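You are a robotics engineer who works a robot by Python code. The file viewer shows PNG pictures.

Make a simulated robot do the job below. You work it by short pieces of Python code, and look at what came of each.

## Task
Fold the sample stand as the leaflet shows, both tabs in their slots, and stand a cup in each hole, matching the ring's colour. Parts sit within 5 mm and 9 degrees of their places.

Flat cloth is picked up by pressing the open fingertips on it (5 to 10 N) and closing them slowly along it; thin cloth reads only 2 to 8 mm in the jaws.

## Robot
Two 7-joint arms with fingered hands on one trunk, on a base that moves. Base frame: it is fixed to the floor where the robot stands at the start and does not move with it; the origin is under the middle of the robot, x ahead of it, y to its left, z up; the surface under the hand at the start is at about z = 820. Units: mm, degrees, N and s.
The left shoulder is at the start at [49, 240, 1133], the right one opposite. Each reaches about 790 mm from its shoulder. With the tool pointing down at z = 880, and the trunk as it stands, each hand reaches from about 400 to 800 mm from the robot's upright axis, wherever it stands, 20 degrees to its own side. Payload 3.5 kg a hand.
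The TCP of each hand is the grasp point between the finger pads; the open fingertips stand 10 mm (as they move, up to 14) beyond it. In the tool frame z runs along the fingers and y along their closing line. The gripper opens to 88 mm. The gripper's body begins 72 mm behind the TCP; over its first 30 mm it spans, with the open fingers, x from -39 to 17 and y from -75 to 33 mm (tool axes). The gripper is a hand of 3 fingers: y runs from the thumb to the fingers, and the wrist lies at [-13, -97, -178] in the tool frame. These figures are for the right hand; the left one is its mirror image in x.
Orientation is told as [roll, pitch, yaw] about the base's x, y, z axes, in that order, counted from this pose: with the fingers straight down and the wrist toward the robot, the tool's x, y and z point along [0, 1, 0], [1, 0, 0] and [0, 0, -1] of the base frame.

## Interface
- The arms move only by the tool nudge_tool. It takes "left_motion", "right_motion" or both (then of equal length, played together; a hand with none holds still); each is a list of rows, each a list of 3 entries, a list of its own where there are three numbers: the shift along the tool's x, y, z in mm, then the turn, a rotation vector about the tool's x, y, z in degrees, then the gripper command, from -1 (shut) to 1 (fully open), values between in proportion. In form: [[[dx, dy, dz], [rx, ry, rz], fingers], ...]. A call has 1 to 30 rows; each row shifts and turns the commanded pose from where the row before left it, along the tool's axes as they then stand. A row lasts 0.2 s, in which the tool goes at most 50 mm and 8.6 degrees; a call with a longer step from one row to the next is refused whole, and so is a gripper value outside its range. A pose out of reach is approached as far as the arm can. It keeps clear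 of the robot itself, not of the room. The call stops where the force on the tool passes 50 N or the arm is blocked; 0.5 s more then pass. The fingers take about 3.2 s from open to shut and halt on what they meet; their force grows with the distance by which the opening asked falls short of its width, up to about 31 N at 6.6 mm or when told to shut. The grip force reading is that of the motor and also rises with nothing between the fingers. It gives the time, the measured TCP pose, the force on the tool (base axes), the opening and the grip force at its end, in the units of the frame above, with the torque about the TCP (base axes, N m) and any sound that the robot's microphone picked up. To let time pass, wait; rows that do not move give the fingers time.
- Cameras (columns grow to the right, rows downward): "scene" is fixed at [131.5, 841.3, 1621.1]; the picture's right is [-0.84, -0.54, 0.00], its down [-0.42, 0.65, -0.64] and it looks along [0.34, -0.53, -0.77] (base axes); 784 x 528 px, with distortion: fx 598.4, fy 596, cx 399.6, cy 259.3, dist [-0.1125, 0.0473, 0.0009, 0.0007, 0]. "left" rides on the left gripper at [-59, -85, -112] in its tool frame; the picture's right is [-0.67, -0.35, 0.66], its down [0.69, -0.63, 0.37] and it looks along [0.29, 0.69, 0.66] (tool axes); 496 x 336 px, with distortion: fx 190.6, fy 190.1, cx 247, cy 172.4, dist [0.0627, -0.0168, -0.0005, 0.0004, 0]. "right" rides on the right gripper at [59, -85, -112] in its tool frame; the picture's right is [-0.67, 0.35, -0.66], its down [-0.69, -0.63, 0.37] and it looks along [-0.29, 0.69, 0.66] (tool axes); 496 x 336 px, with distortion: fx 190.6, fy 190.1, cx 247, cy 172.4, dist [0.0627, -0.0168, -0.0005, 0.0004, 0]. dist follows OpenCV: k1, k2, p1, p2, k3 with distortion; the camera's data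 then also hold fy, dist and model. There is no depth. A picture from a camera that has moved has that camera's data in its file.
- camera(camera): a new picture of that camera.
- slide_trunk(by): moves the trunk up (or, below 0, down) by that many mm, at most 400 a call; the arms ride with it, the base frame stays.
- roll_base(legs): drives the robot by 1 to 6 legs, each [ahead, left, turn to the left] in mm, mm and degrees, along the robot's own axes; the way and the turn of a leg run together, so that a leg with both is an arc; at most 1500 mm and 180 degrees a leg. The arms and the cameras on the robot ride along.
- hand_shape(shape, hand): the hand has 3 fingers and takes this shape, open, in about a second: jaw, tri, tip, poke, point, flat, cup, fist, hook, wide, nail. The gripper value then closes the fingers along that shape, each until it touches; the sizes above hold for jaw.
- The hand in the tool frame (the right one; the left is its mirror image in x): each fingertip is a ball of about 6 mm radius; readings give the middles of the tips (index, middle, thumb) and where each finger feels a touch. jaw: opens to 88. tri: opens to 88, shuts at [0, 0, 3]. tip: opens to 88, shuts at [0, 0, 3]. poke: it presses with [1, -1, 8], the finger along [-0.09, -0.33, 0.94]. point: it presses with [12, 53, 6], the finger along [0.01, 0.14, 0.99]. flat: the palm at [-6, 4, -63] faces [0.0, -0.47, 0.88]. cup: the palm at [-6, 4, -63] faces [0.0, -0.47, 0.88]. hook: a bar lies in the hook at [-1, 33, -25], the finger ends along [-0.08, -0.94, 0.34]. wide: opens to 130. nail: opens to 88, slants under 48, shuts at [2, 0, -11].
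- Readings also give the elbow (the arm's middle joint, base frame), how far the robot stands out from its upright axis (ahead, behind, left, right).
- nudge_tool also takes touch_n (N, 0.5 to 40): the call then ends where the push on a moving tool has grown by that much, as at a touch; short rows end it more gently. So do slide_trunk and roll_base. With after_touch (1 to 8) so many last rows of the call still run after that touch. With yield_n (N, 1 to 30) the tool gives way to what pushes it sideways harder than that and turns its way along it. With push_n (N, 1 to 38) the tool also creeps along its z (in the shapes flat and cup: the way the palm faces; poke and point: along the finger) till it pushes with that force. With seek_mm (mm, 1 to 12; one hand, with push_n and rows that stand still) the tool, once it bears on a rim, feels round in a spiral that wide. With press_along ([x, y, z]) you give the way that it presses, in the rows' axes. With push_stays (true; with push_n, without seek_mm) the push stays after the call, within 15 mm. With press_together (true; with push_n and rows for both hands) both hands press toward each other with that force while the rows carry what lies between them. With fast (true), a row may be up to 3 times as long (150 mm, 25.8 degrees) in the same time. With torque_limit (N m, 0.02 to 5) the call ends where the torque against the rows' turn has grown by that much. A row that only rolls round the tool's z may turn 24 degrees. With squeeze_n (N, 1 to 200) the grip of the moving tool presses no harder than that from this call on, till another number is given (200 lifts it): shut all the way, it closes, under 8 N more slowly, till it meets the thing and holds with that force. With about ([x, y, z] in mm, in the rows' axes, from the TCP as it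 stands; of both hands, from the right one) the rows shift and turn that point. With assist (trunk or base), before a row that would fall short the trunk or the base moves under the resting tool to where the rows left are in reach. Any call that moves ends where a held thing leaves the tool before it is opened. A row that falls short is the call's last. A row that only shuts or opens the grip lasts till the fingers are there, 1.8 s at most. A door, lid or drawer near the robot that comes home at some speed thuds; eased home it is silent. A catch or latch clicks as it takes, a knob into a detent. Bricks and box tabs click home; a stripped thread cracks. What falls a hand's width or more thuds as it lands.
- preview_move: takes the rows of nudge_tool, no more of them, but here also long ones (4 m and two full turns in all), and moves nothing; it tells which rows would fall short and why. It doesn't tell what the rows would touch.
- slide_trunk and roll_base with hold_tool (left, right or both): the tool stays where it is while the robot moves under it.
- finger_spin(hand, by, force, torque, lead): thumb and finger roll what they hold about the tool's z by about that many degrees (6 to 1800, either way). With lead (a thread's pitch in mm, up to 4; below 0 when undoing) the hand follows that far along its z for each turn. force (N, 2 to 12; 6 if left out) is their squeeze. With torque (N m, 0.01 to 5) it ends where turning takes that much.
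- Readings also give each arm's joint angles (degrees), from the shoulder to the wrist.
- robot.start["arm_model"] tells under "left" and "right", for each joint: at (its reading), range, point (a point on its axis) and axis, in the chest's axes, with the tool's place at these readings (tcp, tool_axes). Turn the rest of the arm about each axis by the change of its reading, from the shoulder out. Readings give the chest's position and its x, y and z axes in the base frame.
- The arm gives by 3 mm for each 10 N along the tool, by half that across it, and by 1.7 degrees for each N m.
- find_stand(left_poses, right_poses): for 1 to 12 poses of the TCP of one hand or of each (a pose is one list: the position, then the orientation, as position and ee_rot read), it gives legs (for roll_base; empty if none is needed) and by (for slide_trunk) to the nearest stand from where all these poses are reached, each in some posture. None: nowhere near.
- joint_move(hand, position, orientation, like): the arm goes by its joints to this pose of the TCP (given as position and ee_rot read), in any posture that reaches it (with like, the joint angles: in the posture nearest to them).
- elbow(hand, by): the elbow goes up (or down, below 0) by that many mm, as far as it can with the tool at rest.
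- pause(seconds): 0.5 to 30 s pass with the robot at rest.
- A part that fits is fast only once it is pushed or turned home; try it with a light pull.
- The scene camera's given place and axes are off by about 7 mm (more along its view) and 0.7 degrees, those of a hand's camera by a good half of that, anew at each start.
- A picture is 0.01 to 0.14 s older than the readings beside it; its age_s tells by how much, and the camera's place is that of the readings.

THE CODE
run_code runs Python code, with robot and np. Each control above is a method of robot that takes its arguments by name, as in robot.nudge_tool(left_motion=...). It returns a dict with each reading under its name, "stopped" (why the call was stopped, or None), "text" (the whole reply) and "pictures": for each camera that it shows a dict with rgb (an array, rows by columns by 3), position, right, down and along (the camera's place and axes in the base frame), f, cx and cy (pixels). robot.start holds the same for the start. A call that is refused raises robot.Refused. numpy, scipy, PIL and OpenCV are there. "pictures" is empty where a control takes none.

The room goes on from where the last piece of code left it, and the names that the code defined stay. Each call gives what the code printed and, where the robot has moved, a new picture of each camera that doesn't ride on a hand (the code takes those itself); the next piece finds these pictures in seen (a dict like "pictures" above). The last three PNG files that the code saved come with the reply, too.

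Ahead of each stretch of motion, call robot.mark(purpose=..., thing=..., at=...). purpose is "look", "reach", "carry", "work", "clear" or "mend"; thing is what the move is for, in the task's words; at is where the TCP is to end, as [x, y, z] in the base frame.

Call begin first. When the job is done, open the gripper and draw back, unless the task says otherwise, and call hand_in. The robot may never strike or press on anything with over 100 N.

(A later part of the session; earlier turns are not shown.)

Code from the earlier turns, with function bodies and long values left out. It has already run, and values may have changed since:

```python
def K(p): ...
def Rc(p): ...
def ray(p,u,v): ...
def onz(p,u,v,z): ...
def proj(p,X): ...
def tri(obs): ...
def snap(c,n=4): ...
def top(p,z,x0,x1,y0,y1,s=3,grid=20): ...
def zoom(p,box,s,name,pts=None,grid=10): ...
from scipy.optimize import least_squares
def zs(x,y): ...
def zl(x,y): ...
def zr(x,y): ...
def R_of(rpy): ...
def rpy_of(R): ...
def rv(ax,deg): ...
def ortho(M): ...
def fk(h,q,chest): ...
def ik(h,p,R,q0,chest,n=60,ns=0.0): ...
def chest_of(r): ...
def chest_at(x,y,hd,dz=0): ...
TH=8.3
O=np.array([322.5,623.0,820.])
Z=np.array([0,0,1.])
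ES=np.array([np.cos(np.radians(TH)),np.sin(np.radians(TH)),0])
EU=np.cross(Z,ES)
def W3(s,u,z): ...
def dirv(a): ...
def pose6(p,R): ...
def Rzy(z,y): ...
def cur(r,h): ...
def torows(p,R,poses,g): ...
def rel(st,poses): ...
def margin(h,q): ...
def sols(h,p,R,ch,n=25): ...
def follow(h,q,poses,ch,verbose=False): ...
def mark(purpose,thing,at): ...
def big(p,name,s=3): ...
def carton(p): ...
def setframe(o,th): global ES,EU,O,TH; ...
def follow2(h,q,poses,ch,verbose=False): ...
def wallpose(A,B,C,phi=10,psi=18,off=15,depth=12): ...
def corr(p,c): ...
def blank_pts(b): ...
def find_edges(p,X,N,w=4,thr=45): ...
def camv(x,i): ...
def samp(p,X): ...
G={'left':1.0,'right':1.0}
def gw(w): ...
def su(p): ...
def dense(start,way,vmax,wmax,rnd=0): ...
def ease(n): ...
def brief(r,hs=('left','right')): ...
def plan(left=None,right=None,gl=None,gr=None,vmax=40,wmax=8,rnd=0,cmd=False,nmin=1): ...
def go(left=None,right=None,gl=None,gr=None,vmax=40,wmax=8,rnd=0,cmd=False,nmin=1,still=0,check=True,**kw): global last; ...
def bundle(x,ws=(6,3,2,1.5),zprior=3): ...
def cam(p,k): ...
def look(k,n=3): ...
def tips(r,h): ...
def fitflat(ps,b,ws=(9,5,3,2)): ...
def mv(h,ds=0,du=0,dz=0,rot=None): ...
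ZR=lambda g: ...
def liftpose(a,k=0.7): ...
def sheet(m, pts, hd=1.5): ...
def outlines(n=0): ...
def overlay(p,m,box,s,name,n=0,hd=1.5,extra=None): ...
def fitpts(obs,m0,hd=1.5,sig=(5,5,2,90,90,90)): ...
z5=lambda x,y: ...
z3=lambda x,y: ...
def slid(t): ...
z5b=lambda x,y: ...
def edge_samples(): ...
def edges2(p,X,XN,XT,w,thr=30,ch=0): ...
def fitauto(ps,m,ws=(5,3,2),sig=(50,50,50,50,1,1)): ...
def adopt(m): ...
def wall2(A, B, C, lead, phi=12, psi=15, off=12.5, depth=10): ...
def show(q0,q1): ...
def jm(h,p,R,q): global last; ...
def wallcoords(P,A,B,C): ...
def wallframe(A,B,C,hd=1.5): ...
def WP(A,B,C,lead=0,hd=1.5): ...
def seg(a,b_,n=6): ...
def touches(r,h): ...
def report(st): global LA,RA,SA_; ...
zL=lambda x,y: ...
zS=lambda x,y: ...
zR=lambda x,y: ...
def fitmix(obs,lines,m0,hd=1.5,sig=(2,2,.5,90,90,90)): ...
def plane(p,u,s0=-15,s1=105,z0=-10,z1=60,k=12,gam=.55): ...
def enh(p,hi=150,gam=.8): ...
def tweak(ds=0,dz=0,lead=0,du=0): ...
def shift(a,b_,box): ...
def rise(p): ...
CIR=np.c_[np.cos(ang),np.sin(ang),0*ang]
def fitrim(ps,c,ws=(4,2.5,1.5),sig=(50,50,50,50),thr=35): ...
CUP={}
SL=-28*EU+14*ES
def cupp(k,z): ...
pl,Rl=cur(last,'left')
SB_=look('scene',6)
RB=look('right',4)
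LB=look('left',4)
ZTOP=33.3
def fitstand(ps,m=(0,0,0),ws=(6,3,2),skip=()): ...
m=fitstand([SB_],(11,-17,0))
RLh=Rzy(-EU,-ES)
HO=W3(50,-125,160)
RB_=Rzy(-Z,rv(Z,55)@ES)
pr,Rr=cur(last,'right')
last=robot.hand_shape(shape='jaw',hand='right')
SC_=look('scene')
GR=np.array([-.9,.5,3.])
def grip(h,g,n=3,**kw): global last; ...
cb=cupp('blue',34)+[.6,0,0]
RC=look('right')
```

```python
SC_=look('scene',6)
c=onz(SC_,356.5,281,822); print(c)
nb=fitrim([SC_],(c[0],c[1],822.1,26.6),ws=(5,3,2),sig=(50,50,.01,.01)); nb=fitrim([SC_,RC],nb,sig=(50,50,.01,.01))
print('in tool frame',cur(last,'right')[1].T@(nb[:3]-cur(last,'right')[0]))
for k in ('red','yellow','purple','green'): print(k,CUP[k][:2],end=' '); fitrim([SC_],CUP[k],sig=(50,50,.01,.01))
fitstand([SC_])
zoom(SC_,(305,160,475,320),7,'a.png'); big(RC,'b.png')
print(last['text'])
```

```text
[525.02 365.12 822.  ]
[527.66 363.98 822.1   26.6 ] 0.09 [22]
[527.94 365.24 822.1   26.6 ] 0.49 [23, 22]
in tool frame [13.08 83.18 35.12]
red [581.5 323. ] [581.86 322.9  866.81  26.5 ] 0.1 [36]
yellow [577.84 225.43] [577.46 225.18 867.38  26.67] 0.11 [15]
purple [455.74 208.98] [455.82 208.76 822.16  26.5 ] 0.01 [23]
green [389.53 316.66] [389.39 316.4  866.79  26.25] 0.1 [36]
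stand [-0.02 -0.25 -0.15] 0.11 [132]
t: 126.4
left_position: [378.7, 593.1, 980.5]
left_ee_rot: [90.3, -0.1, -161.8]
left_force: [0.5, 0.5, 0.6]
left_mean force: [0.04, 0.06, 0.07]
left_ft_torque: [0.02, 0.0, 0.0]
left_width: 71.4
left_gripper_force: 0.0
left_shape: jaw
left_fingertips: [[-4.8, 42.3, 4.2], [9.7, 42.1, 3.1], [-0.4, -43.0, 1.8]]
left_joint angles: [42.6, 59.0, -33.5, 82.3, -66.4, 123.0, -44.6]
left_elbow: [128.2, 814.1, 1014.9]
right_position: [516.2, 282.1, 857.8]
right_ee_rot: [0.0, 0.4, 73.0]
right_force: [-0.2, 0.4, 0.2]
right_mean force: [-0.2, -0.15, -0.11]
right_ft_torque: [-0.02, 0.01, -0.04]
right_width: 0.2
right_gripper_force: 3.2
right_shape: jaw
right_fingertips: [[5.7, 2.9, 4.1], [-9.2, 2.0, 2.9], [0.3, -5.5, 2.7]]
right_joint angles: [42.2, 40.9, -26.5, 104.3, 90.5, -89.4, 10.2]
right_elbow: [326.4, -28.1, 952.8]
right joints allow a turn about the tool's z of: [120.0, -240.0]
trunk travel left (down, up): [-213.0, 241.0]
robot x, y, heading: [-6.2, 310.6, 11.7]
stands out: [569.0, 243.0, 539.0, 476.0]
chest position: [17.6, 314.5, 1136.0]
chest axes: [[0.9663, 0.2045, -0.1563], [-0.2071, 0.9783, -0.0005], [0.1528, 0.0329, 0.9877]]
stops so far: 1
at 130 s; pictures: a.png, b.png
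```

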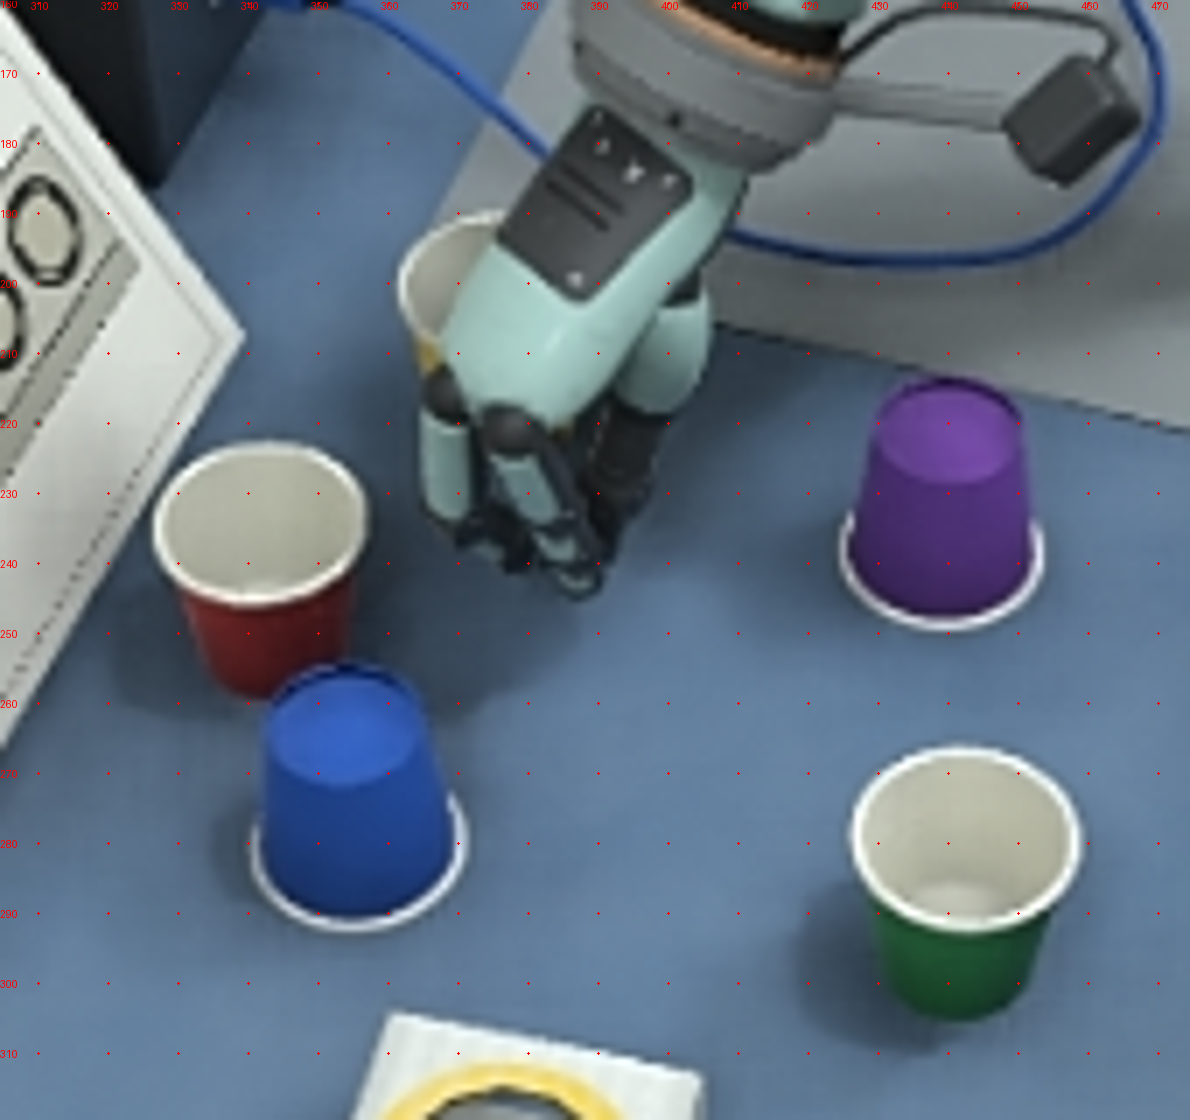

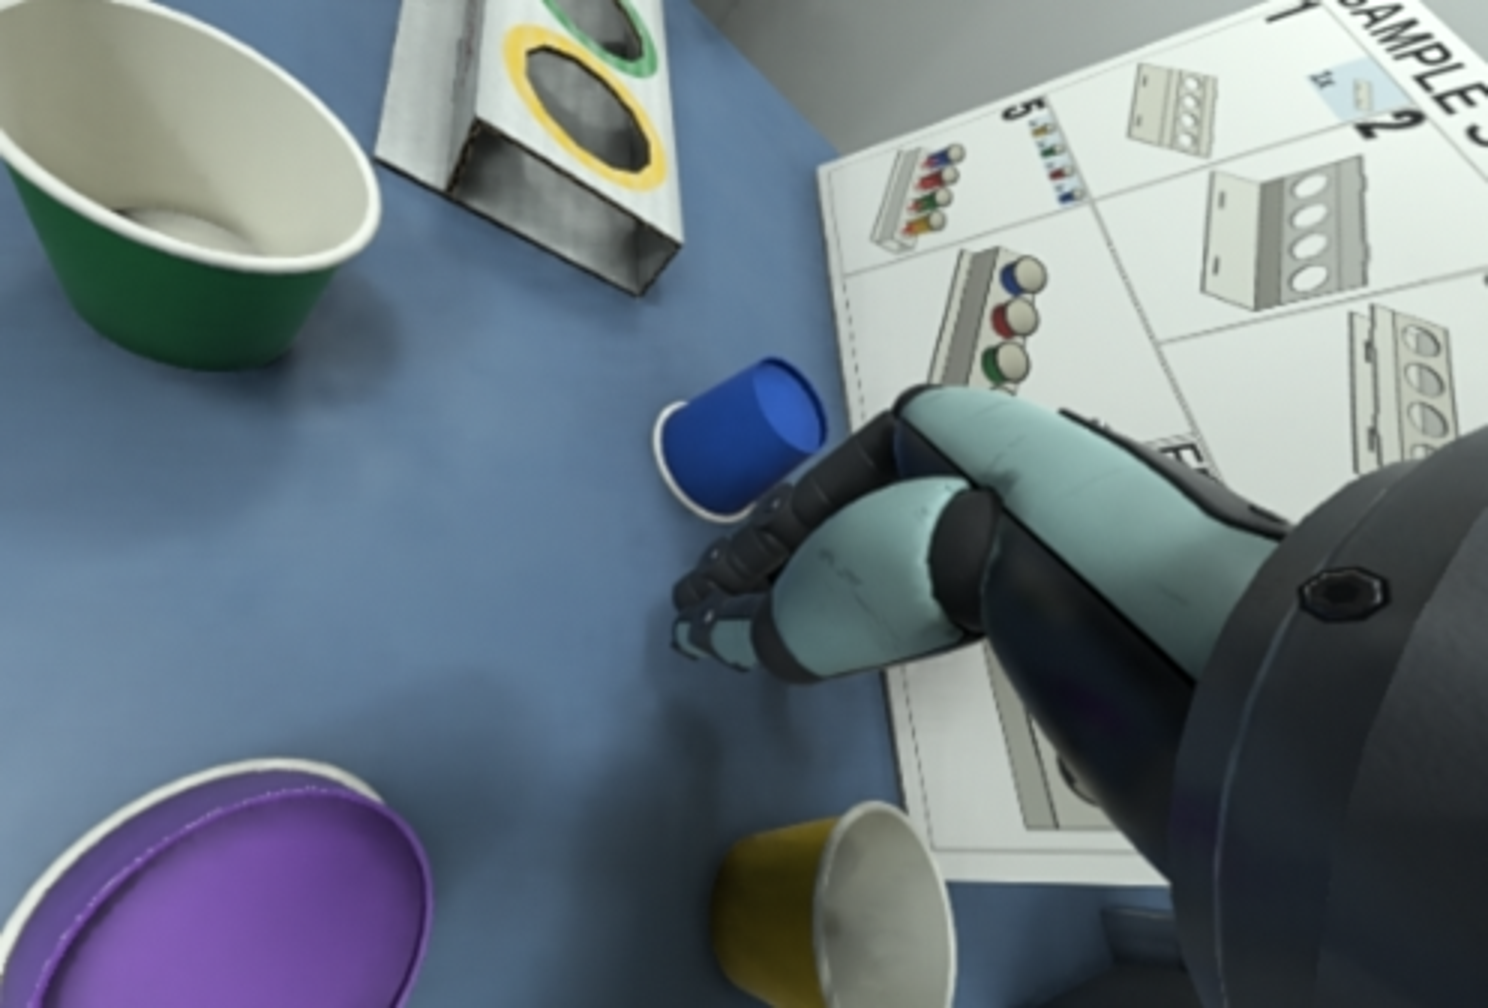

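```python
CUP['blue']=np.r_[527.7,364.3,nb[2:]]
RB_=Rzy(-Z,rv(Z,60)@[1,0,0]); cb=cupp('blue',34); pr,Rr=cur(last,'right')
mark('mend','blue cup',cb-RB_@GR)
go(right=[(pr+[0,10,45],Rr),(cb-RB_@GR+42*Z,RB_)],gr=gw(60),vmax=13,rnd=14)
RC=look('right'); c=fitrim([RC],CUP['blue'],sig=(50,50,.01,.01)); zoom(RC,(120,120,320,300),5,'b.png',pts=CUP['blue'][:3]+26.6*CIR)
SC_=look('scene'); c=fitrim([SC_],CUP['blue'],sig=(50,50,.01,.01))
```

```text
left suz [ 50.9 -62.1 160.4] rot [90.4, -0.1, -161.8] Fsuz [ 0.6 -0.2 -0.6] T [-0.01, 0.01, -0.01] w 71.4 gf 0.0 q [ 43.  59. -33.  82. -66. 123. -44.] tips [[-4.8, 42.3, 4.2], [9.7, 42.1, 3.1], [-0.4, -43.0, 1.8]]
right suz [ 118.6 -325.6   79.6] rot [0.2, -0.4, 60.3] Fsuz [-0.3 -0.6  0.3] T [-0.03, 0.01, -0.04] w 60.1 gf 0.1 q [ 54.  33. -34. 102.  80. -93.  36.] tips [[4.4, 36.0, 2.4], [-9.2, 36.2, 3.8], [0.4, -36.8, 2.6]]
t 133.1 carton gap 73 stopped None
  > right joints allow a turn about the tool's z of: [80.0, -120.0]
  > stops so far: 1
[529.11 363.66 822.1   26.6 ] 0.1 [19]
[527.67 363.96 822.1   26.6 ] 0.09 [23]
at 133 s; pictures: scene, b.png
```

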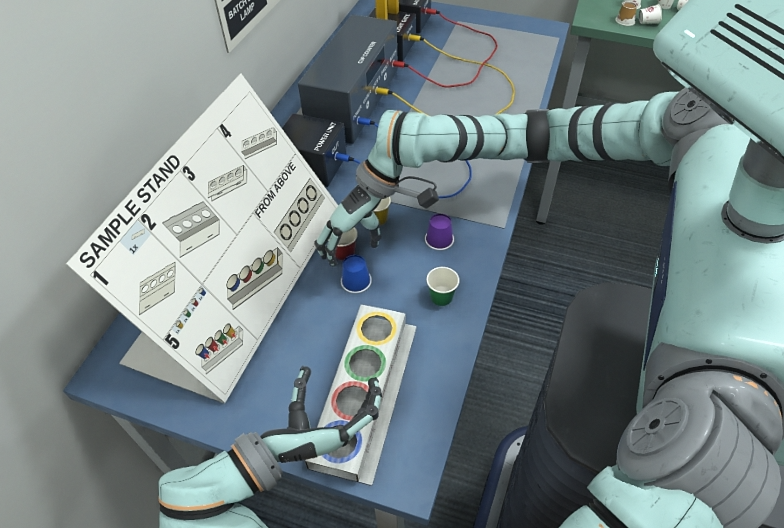

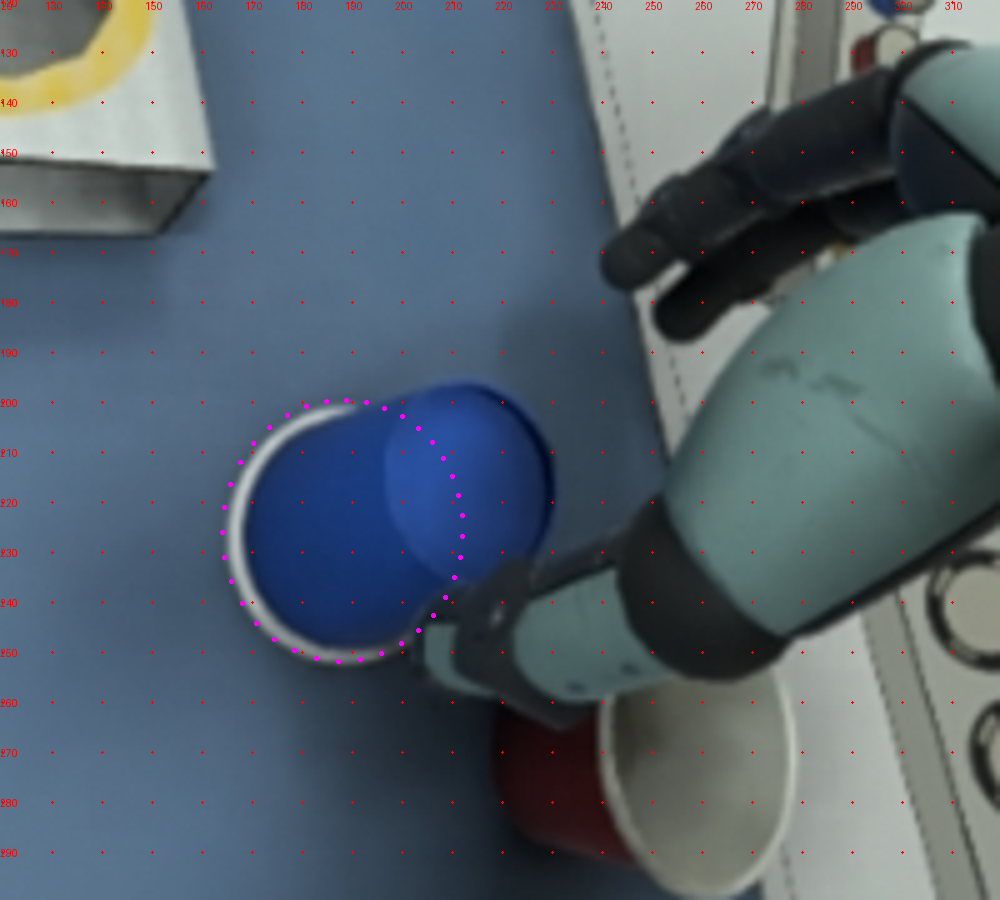

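```python
cb=cupp('blue',33)+[.6,-.3,0]
go(right=[(cb-RB_@GR,RB_)],vmax=12)
RC=look('right',2); c=fitrim([RC],CUP['blue'],sig=(50,50,.01,.01)); zoom(RC,(140,130,320,290),5,'b.png',pts=tips(last,'right'))
def isblue(p,X):
    u,v=proj(p,np.array([X]))[0].round().astype(int); a=p['rgb'][v-1:v+2,u-1:u+2].mean((0,1)); return a[2]>2.2*a[0]
if np.linalg.norm(c[:2]-cb[:2])<3 and isblue(RC,cupp('blue',8)+18*RB_[:,0]):
    grip('right',gw(35),3,squeeze_n=3)
    RC=look('right'); zoom(RC,(140,130,320,290),5,'a.png',pts=tips(last,'right')); fitrim([RC],CUP['blue'],sig=(50,50,.01,.01))
```

```text
left suz [ 51.3 -61.4 160.5] rot [90.4, -0.1, -161.8] Fsuz [-0.1 -0.4 -0.3] T [0.03, -0.01, -0.03] w 71.4 gf 0.0 q [ 43.  59. -33.  82. -66. 123. -44.] tips [[-4.8, 42.3, 4.2], [9.7, 42.1, 3.1], [-0.4, -43.0, 1.8]]
right suz [ 119.9 -326.1   35.9] rot [-0.1, -0.1, 59.8] Fsuz [-0.6 -0.2  0.1] T [0.0, 0.01, 0.01] w 60.1 gf 0.1 q [ 50.  31. -35. 100.  74. -88.  31.] tips [[4.4, 36.0, 2.4], [-9.2, 36.2, 3.8], [0.4, -36.8, 2.6]]
t 134.8 carton gap 73 stopped None
  > right joints allow a turn about the tool's z of: [110.0, -140.0]
  > stops so far: 1
[527.98 363.23 822.1   26.6 ] 0.1 [14]
right suz [ 119.8 -326.1   36.1] rot [-0.2, -0.1, 59.8] Fsuz [0.1 0.1 0.5] T [-0.05, 0.02, -0.02] w 34.8 gf 2.9 q [ 50.  31. -35. 100.  74. -88.  31.] tips [[5.5, 22.7, 2.9], [-8.4, 23.0, 3.3], [0.4, -24.2, 3.4]]
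t 136.7 carton gap 73 stopped None
  > left_mean force: [0.01, -0.11, 0.05]
  > right_mean force: [0.0, -0.17, 0.22]
  > right_touch: [[4.3, 19.0, 4.2], [-7.6, 18.2, 4.3], [-0.3, -18.9, 3.7]]
  > right joints allow a turn about the tool's z of: [110.0, -140.0]
  > stops so far: 1
[528.65 364.68 822.1   26.6 ] 0.19 [16]
at 137 s; pictures: scene, b.png, a.png
```

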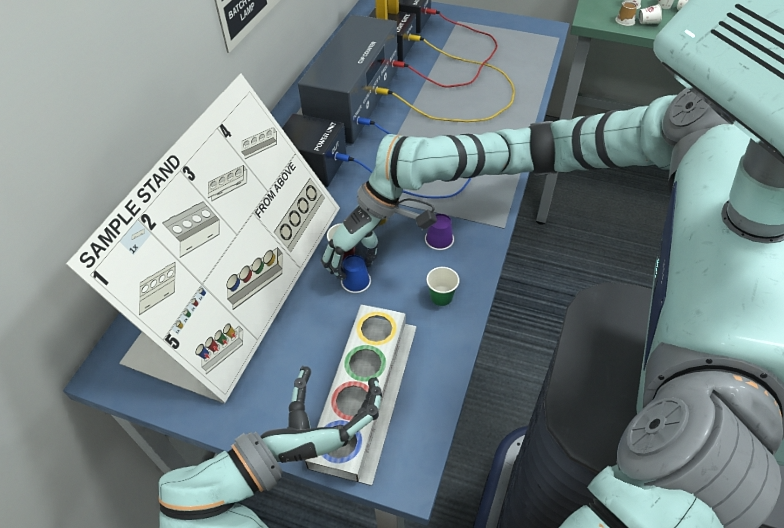

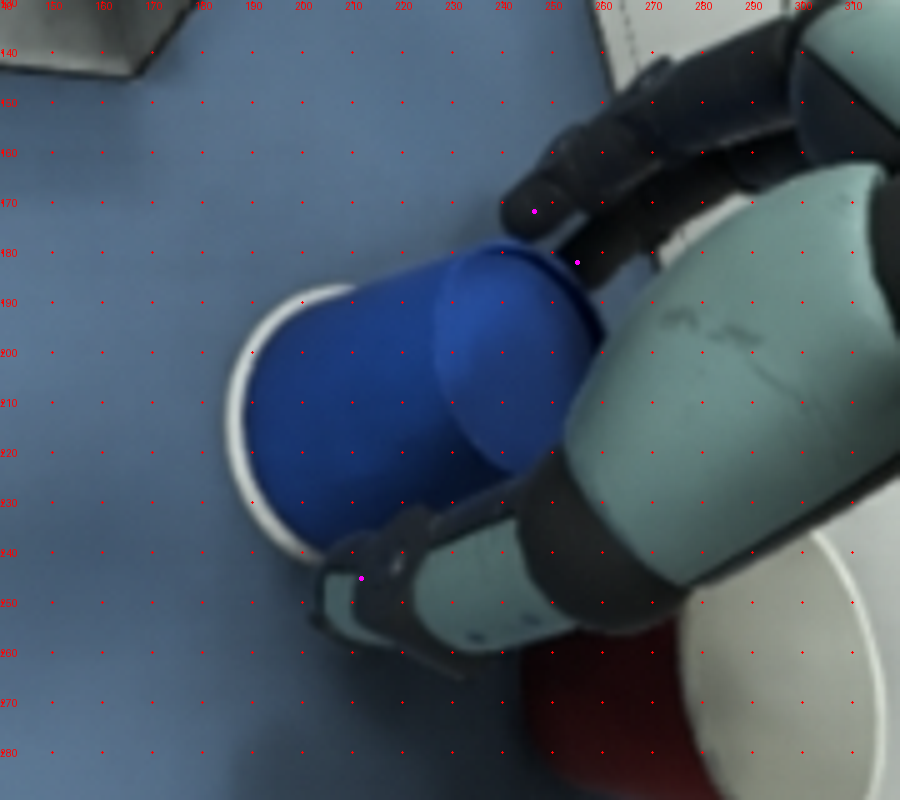

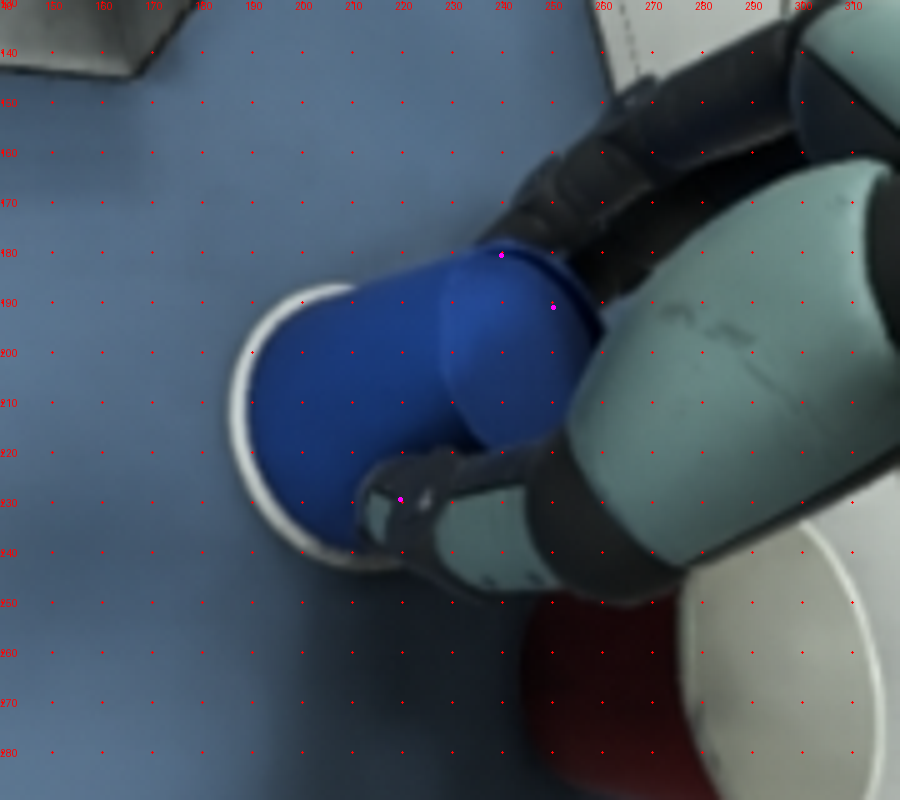

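```python
pl,Rl=cur(last,'left'); pr,Rr=cur(last,'right')
RRh=Rzy(-Rl[:,2],-Rl[:,1]); rimL=np.array([.9,.5,-5.]); rimR=np.array([-1,0,36.])
pH=pl+Rl@rimL-RRh@rimR
mark('carry','blue cup',pH)
go(right=[(pr+55*Z,Rr),(pH+32*Rl[:,2],RRh)],vmax=24,rnd=15)
print(last['right_elbow'])
RC=look('right'); LC=look('left'); SC_=look('scene')
def ring(h,c,r): p,R=cur(last,h); return p+(np.array(c)+r*CIR)@R.T
pts=np.r_[ring('right',[-1,0,34.7],26.5),ring('right',[-1,0,-11.5],18)]
zoom(RC,(100,110,320,310),5,'a.png',pts=pts); zoom(LC,(170,120,390,320),5,'b.png',pts=pts); zoom(SC_,(270,260,430,440),6,'c.png',pts=pts)
```

```text
left suz [ 51.2 -61.4 160.4] rot [90.4, -0.1, -161.8] Fsuz [-0.3 -0.4  0. ] T [-0.01, 0.0, -0.04] w 71.4 gf 0.0 q [ 43.  59. -34.  82. -66. 123. -44.] tips [[-4.8, 42.3, 4.2], [9.7, 42.1, 3.1], [-0.4, -43.0, 1.8]]
right suz [  50.1 -126.4  162.6] rot [89.5, 0.0, 18.0] Fsuz [-0.1  1.   0. ] T [0.01, -0.01, 0.02] w 33.8 gf 0.6 q [ 27.   5. -33. 111.  48. -39.  81.] tips [[5.5, 22.7, 2.9], [-8.4, 23.0, 3.3], [0.4, -24.2, 3.4]]
t 140.6 carton gap 73 stopped None
  > right_touch: [[4.0, 18.3, 4.1], -, [-0.8, -19.2, 4.0]]
  > right joints allow a turn about the tool's z of: [80.0, -320.0]
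  > stops so far: 1
[222.3, 116.4, 848.2]
at 141 s; pictures: scene, a.png, b.png, c.png
```

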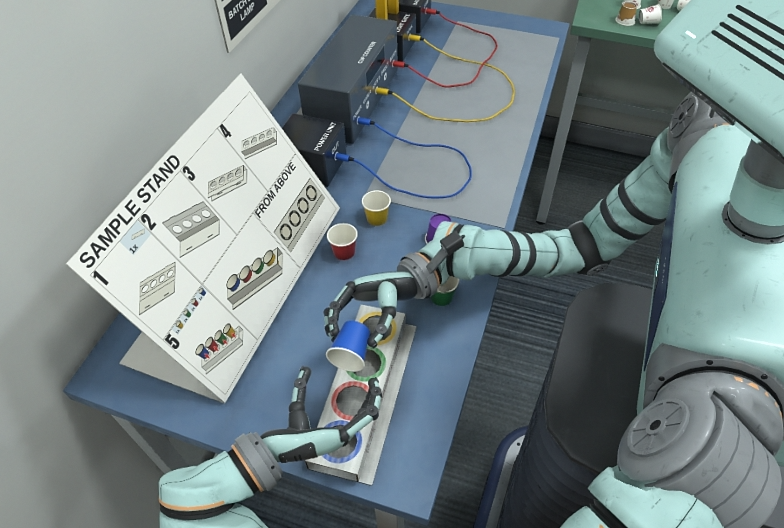

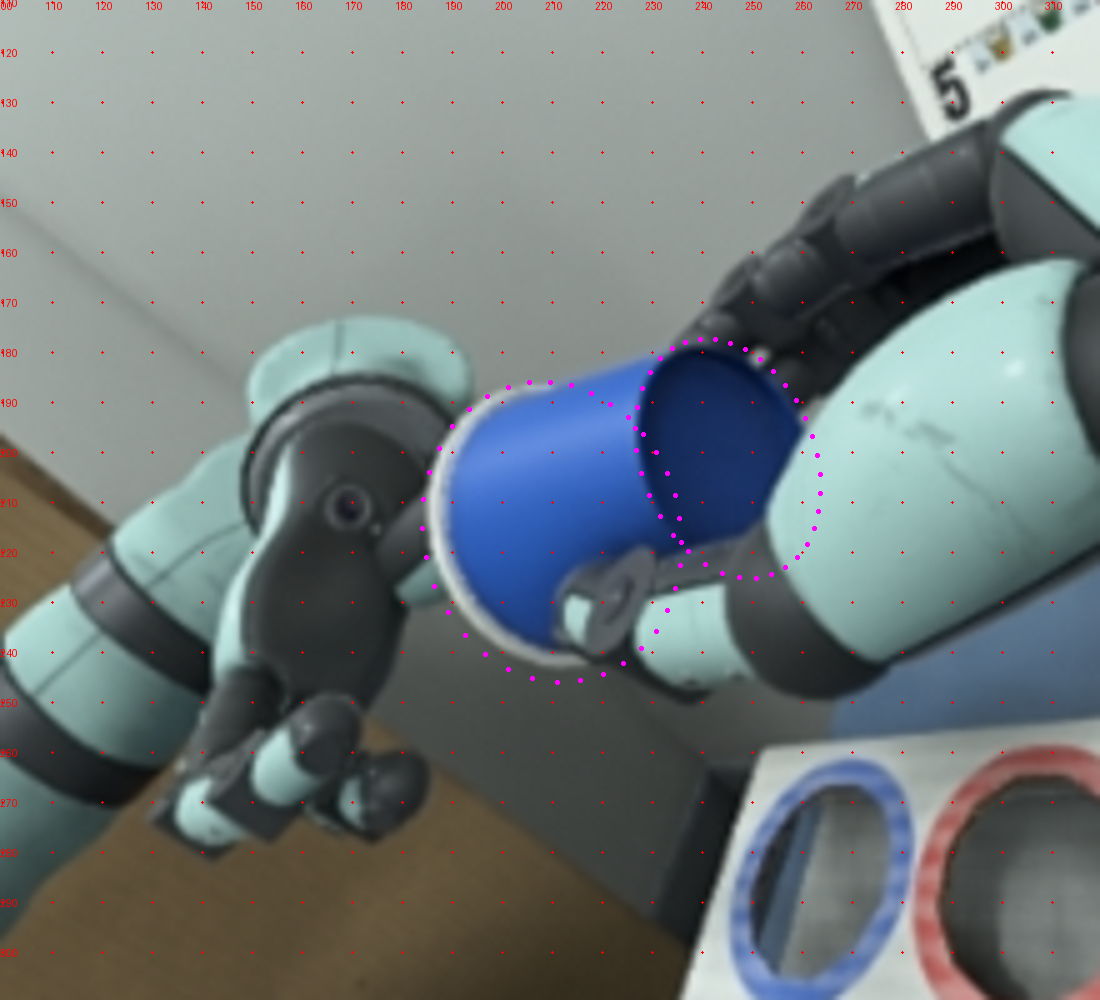

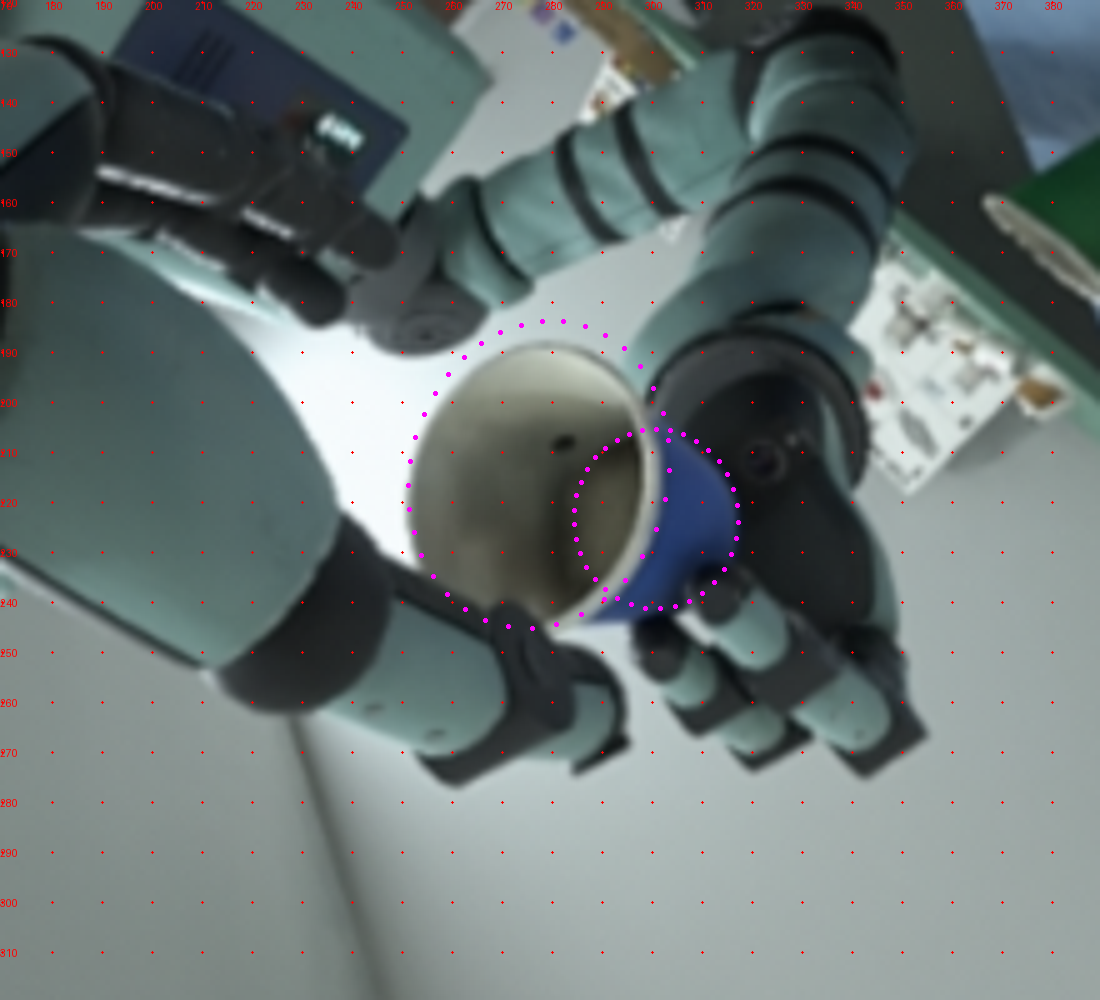

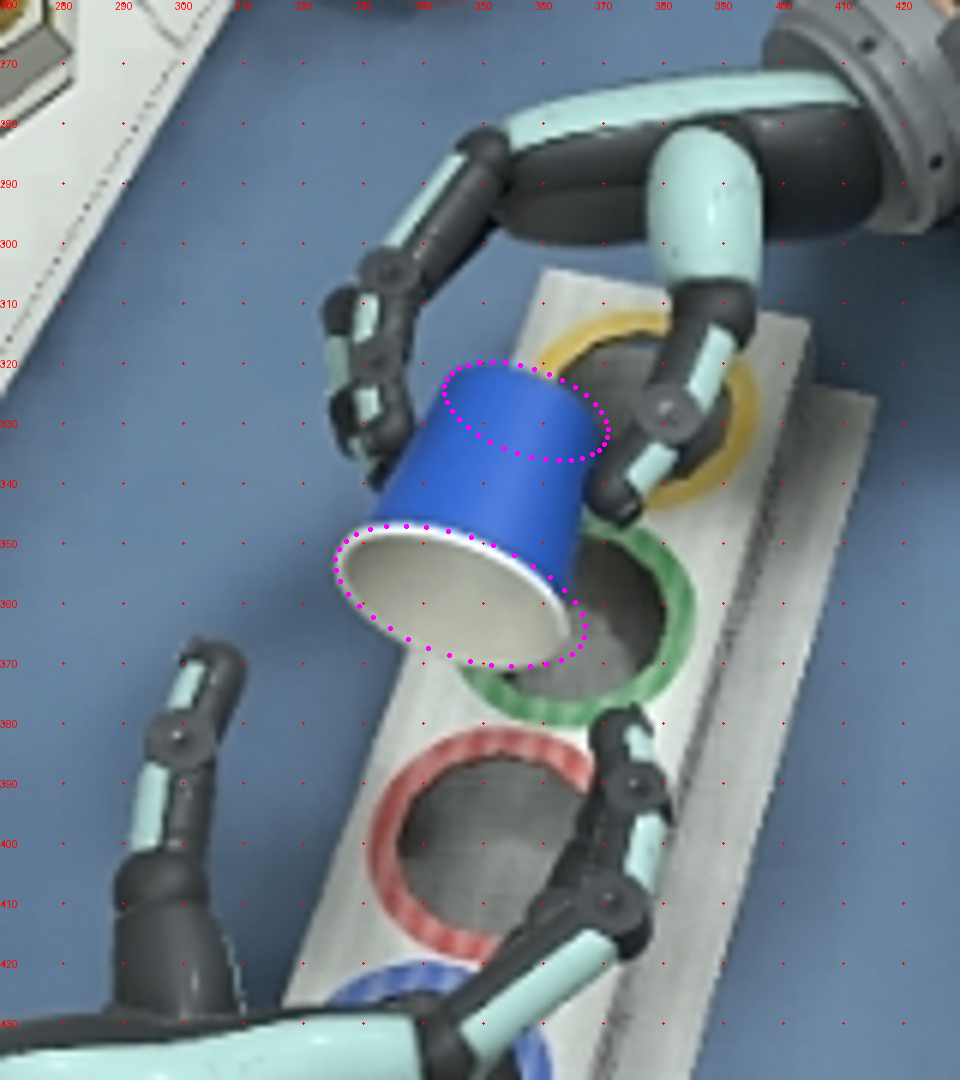

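```python
import inspect
print(su(pH), RRh, RLh)
print(su(cur(last,'left')[0]), su(cur(last,'right')[0]))
ps=look('scene'); pl=look('left'); pr=look('right')
big(ps,'a.png'); big(pl,'b.png'); big(pr,'c.png')
```

```text
[ 50.6  -92.44 162.62] [[-0.    0.95 -0.31]
 [ 0.01  0.31  0.95]
 [ 1.   -0.   -0.01]] [[ 0.   -0.95  0.31]
 [-0.   -0.31 -0.95]
 [ 1.   -0.   -0.  ]]
[ 51.24 -61.36 160.4 ] [  50.13 -126.44  162.6 ]
at 141 s; pictures: b.png, c.png
```

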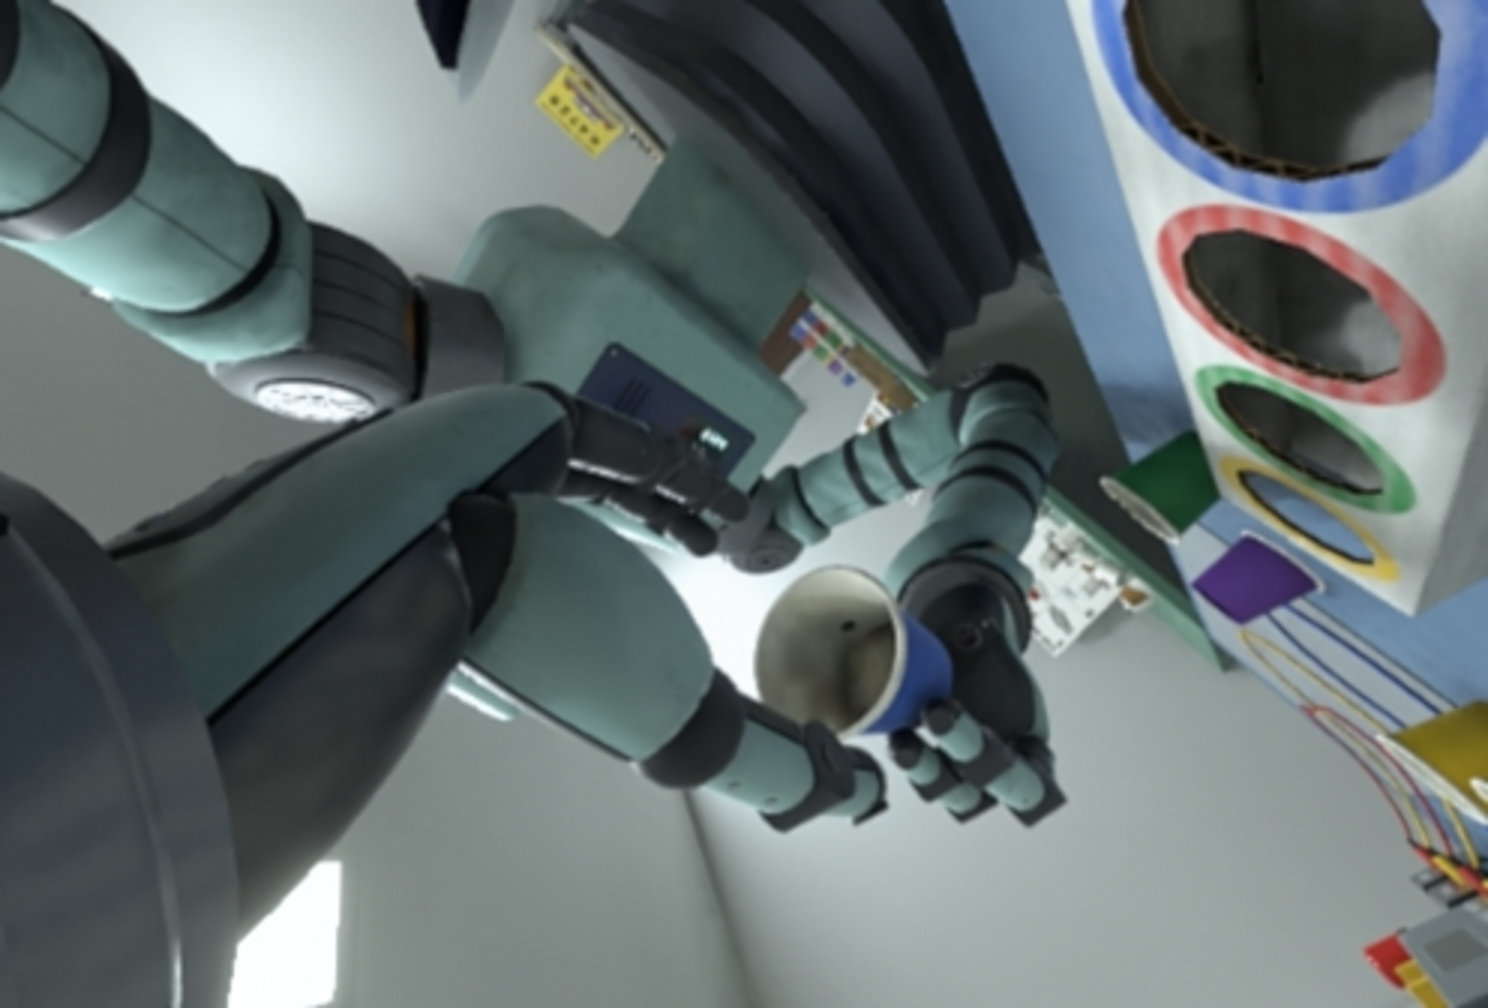

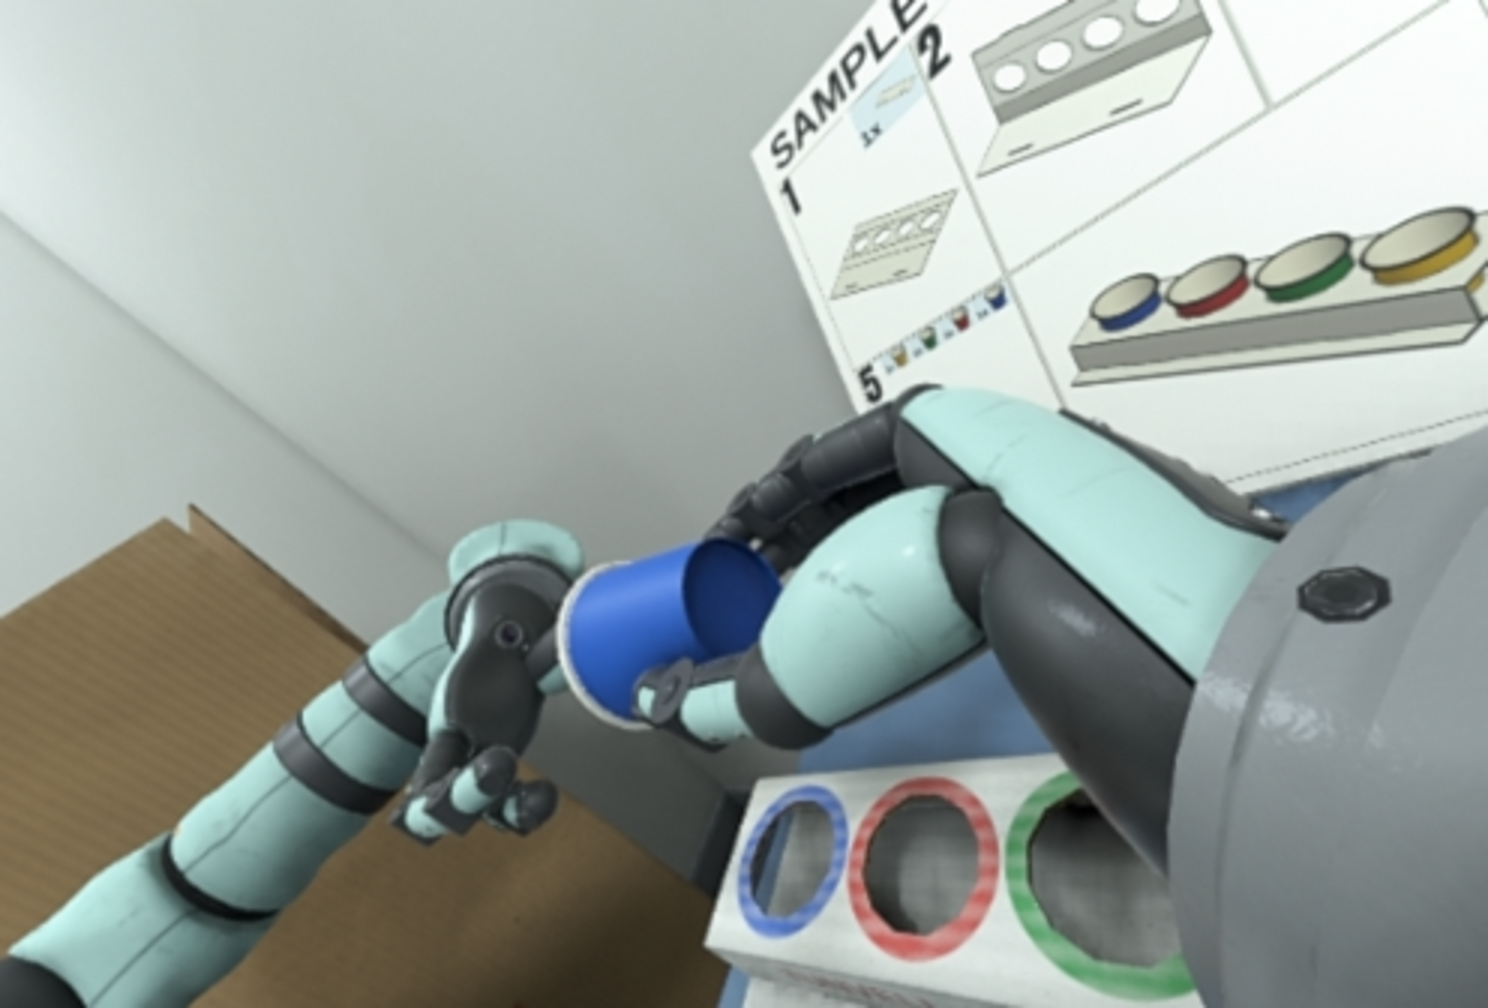

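```python
pH2=pH-1.0*ES
mark('carry','blue cup',pH2)
go(right=[(pH2,RRh)],vmax=12)
print('left tips suz',np.array([su(t) for t in tips(last,'left')]).round(1))
print('right tips suz',np.array([su(t) for t in tips(last,'right')]).round(1))
ps=look('scene'); pl=look('left'); pr=look('right')
rg=ring('right',(-1,2,35),26.5)
zoom(pl,(190,130,350,290),6,'b.png',pts=rg,grid=0)
zoom(pr,(130,130,290,290),6,'c.png',pts=rg,grid=0)
c=proj(ps,rg).mean(0).astype(int)
zoom(ps,(c[0]-60,c[1]-60,c[0]+60,c[1]+60),8,'a.png',pts=rg,grid=0)
```

```text
left suz [ 51.3 -61.4 160.5] rot [90.4, -0.1, -161.8] Fsuz [-0.4  0.1  0.5] T [-0.01, -0.02, -0.01] w 71.4 gf 0.1 q [ 43.  59. -34.  82. -66. 123. -44.] tips [[-4.8, 42.3, 4.2], [9.7, 42.1, 3.1], [-0.4, -43.0, 1.8]]
right suz [ 49.6 -91.2 163. ] rot [89.5, 0.1, 18.5] Fsuz [-0.2  0.4  0.2] T [0.02, 0.02, 0.01] w 33.8 gf 0.5 q [ 30.   3. -38. 107.  40. -36.  87.] tips [[5.5, 22.7, 2.9], [-8.4, 23.0, 3.3], [0.4, -24.2, 3.4]]
t 141.9 carton gap 70 stopped None
  > right_touch: [[4.5, 18.9, 4.0], -, [-0.5, -19.1, 4.3]]
  > right joints allow a turn about the tool's z of: [80.0, -320.0]
  > stops so far: 1
left tips suz [[  9.  -65.5 155.8]
 [  9.2 -64.3 170.3]
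 [ 94.3 -63.4 160. ]]
right tips suz [[ 72.3 -88.2 168.4]
 [ 72.6 -87.9 154.5]
 [ 25.4 -87.8 163.4]]
at 142 s; pictures: scene, b.png, c.png, a.png
```

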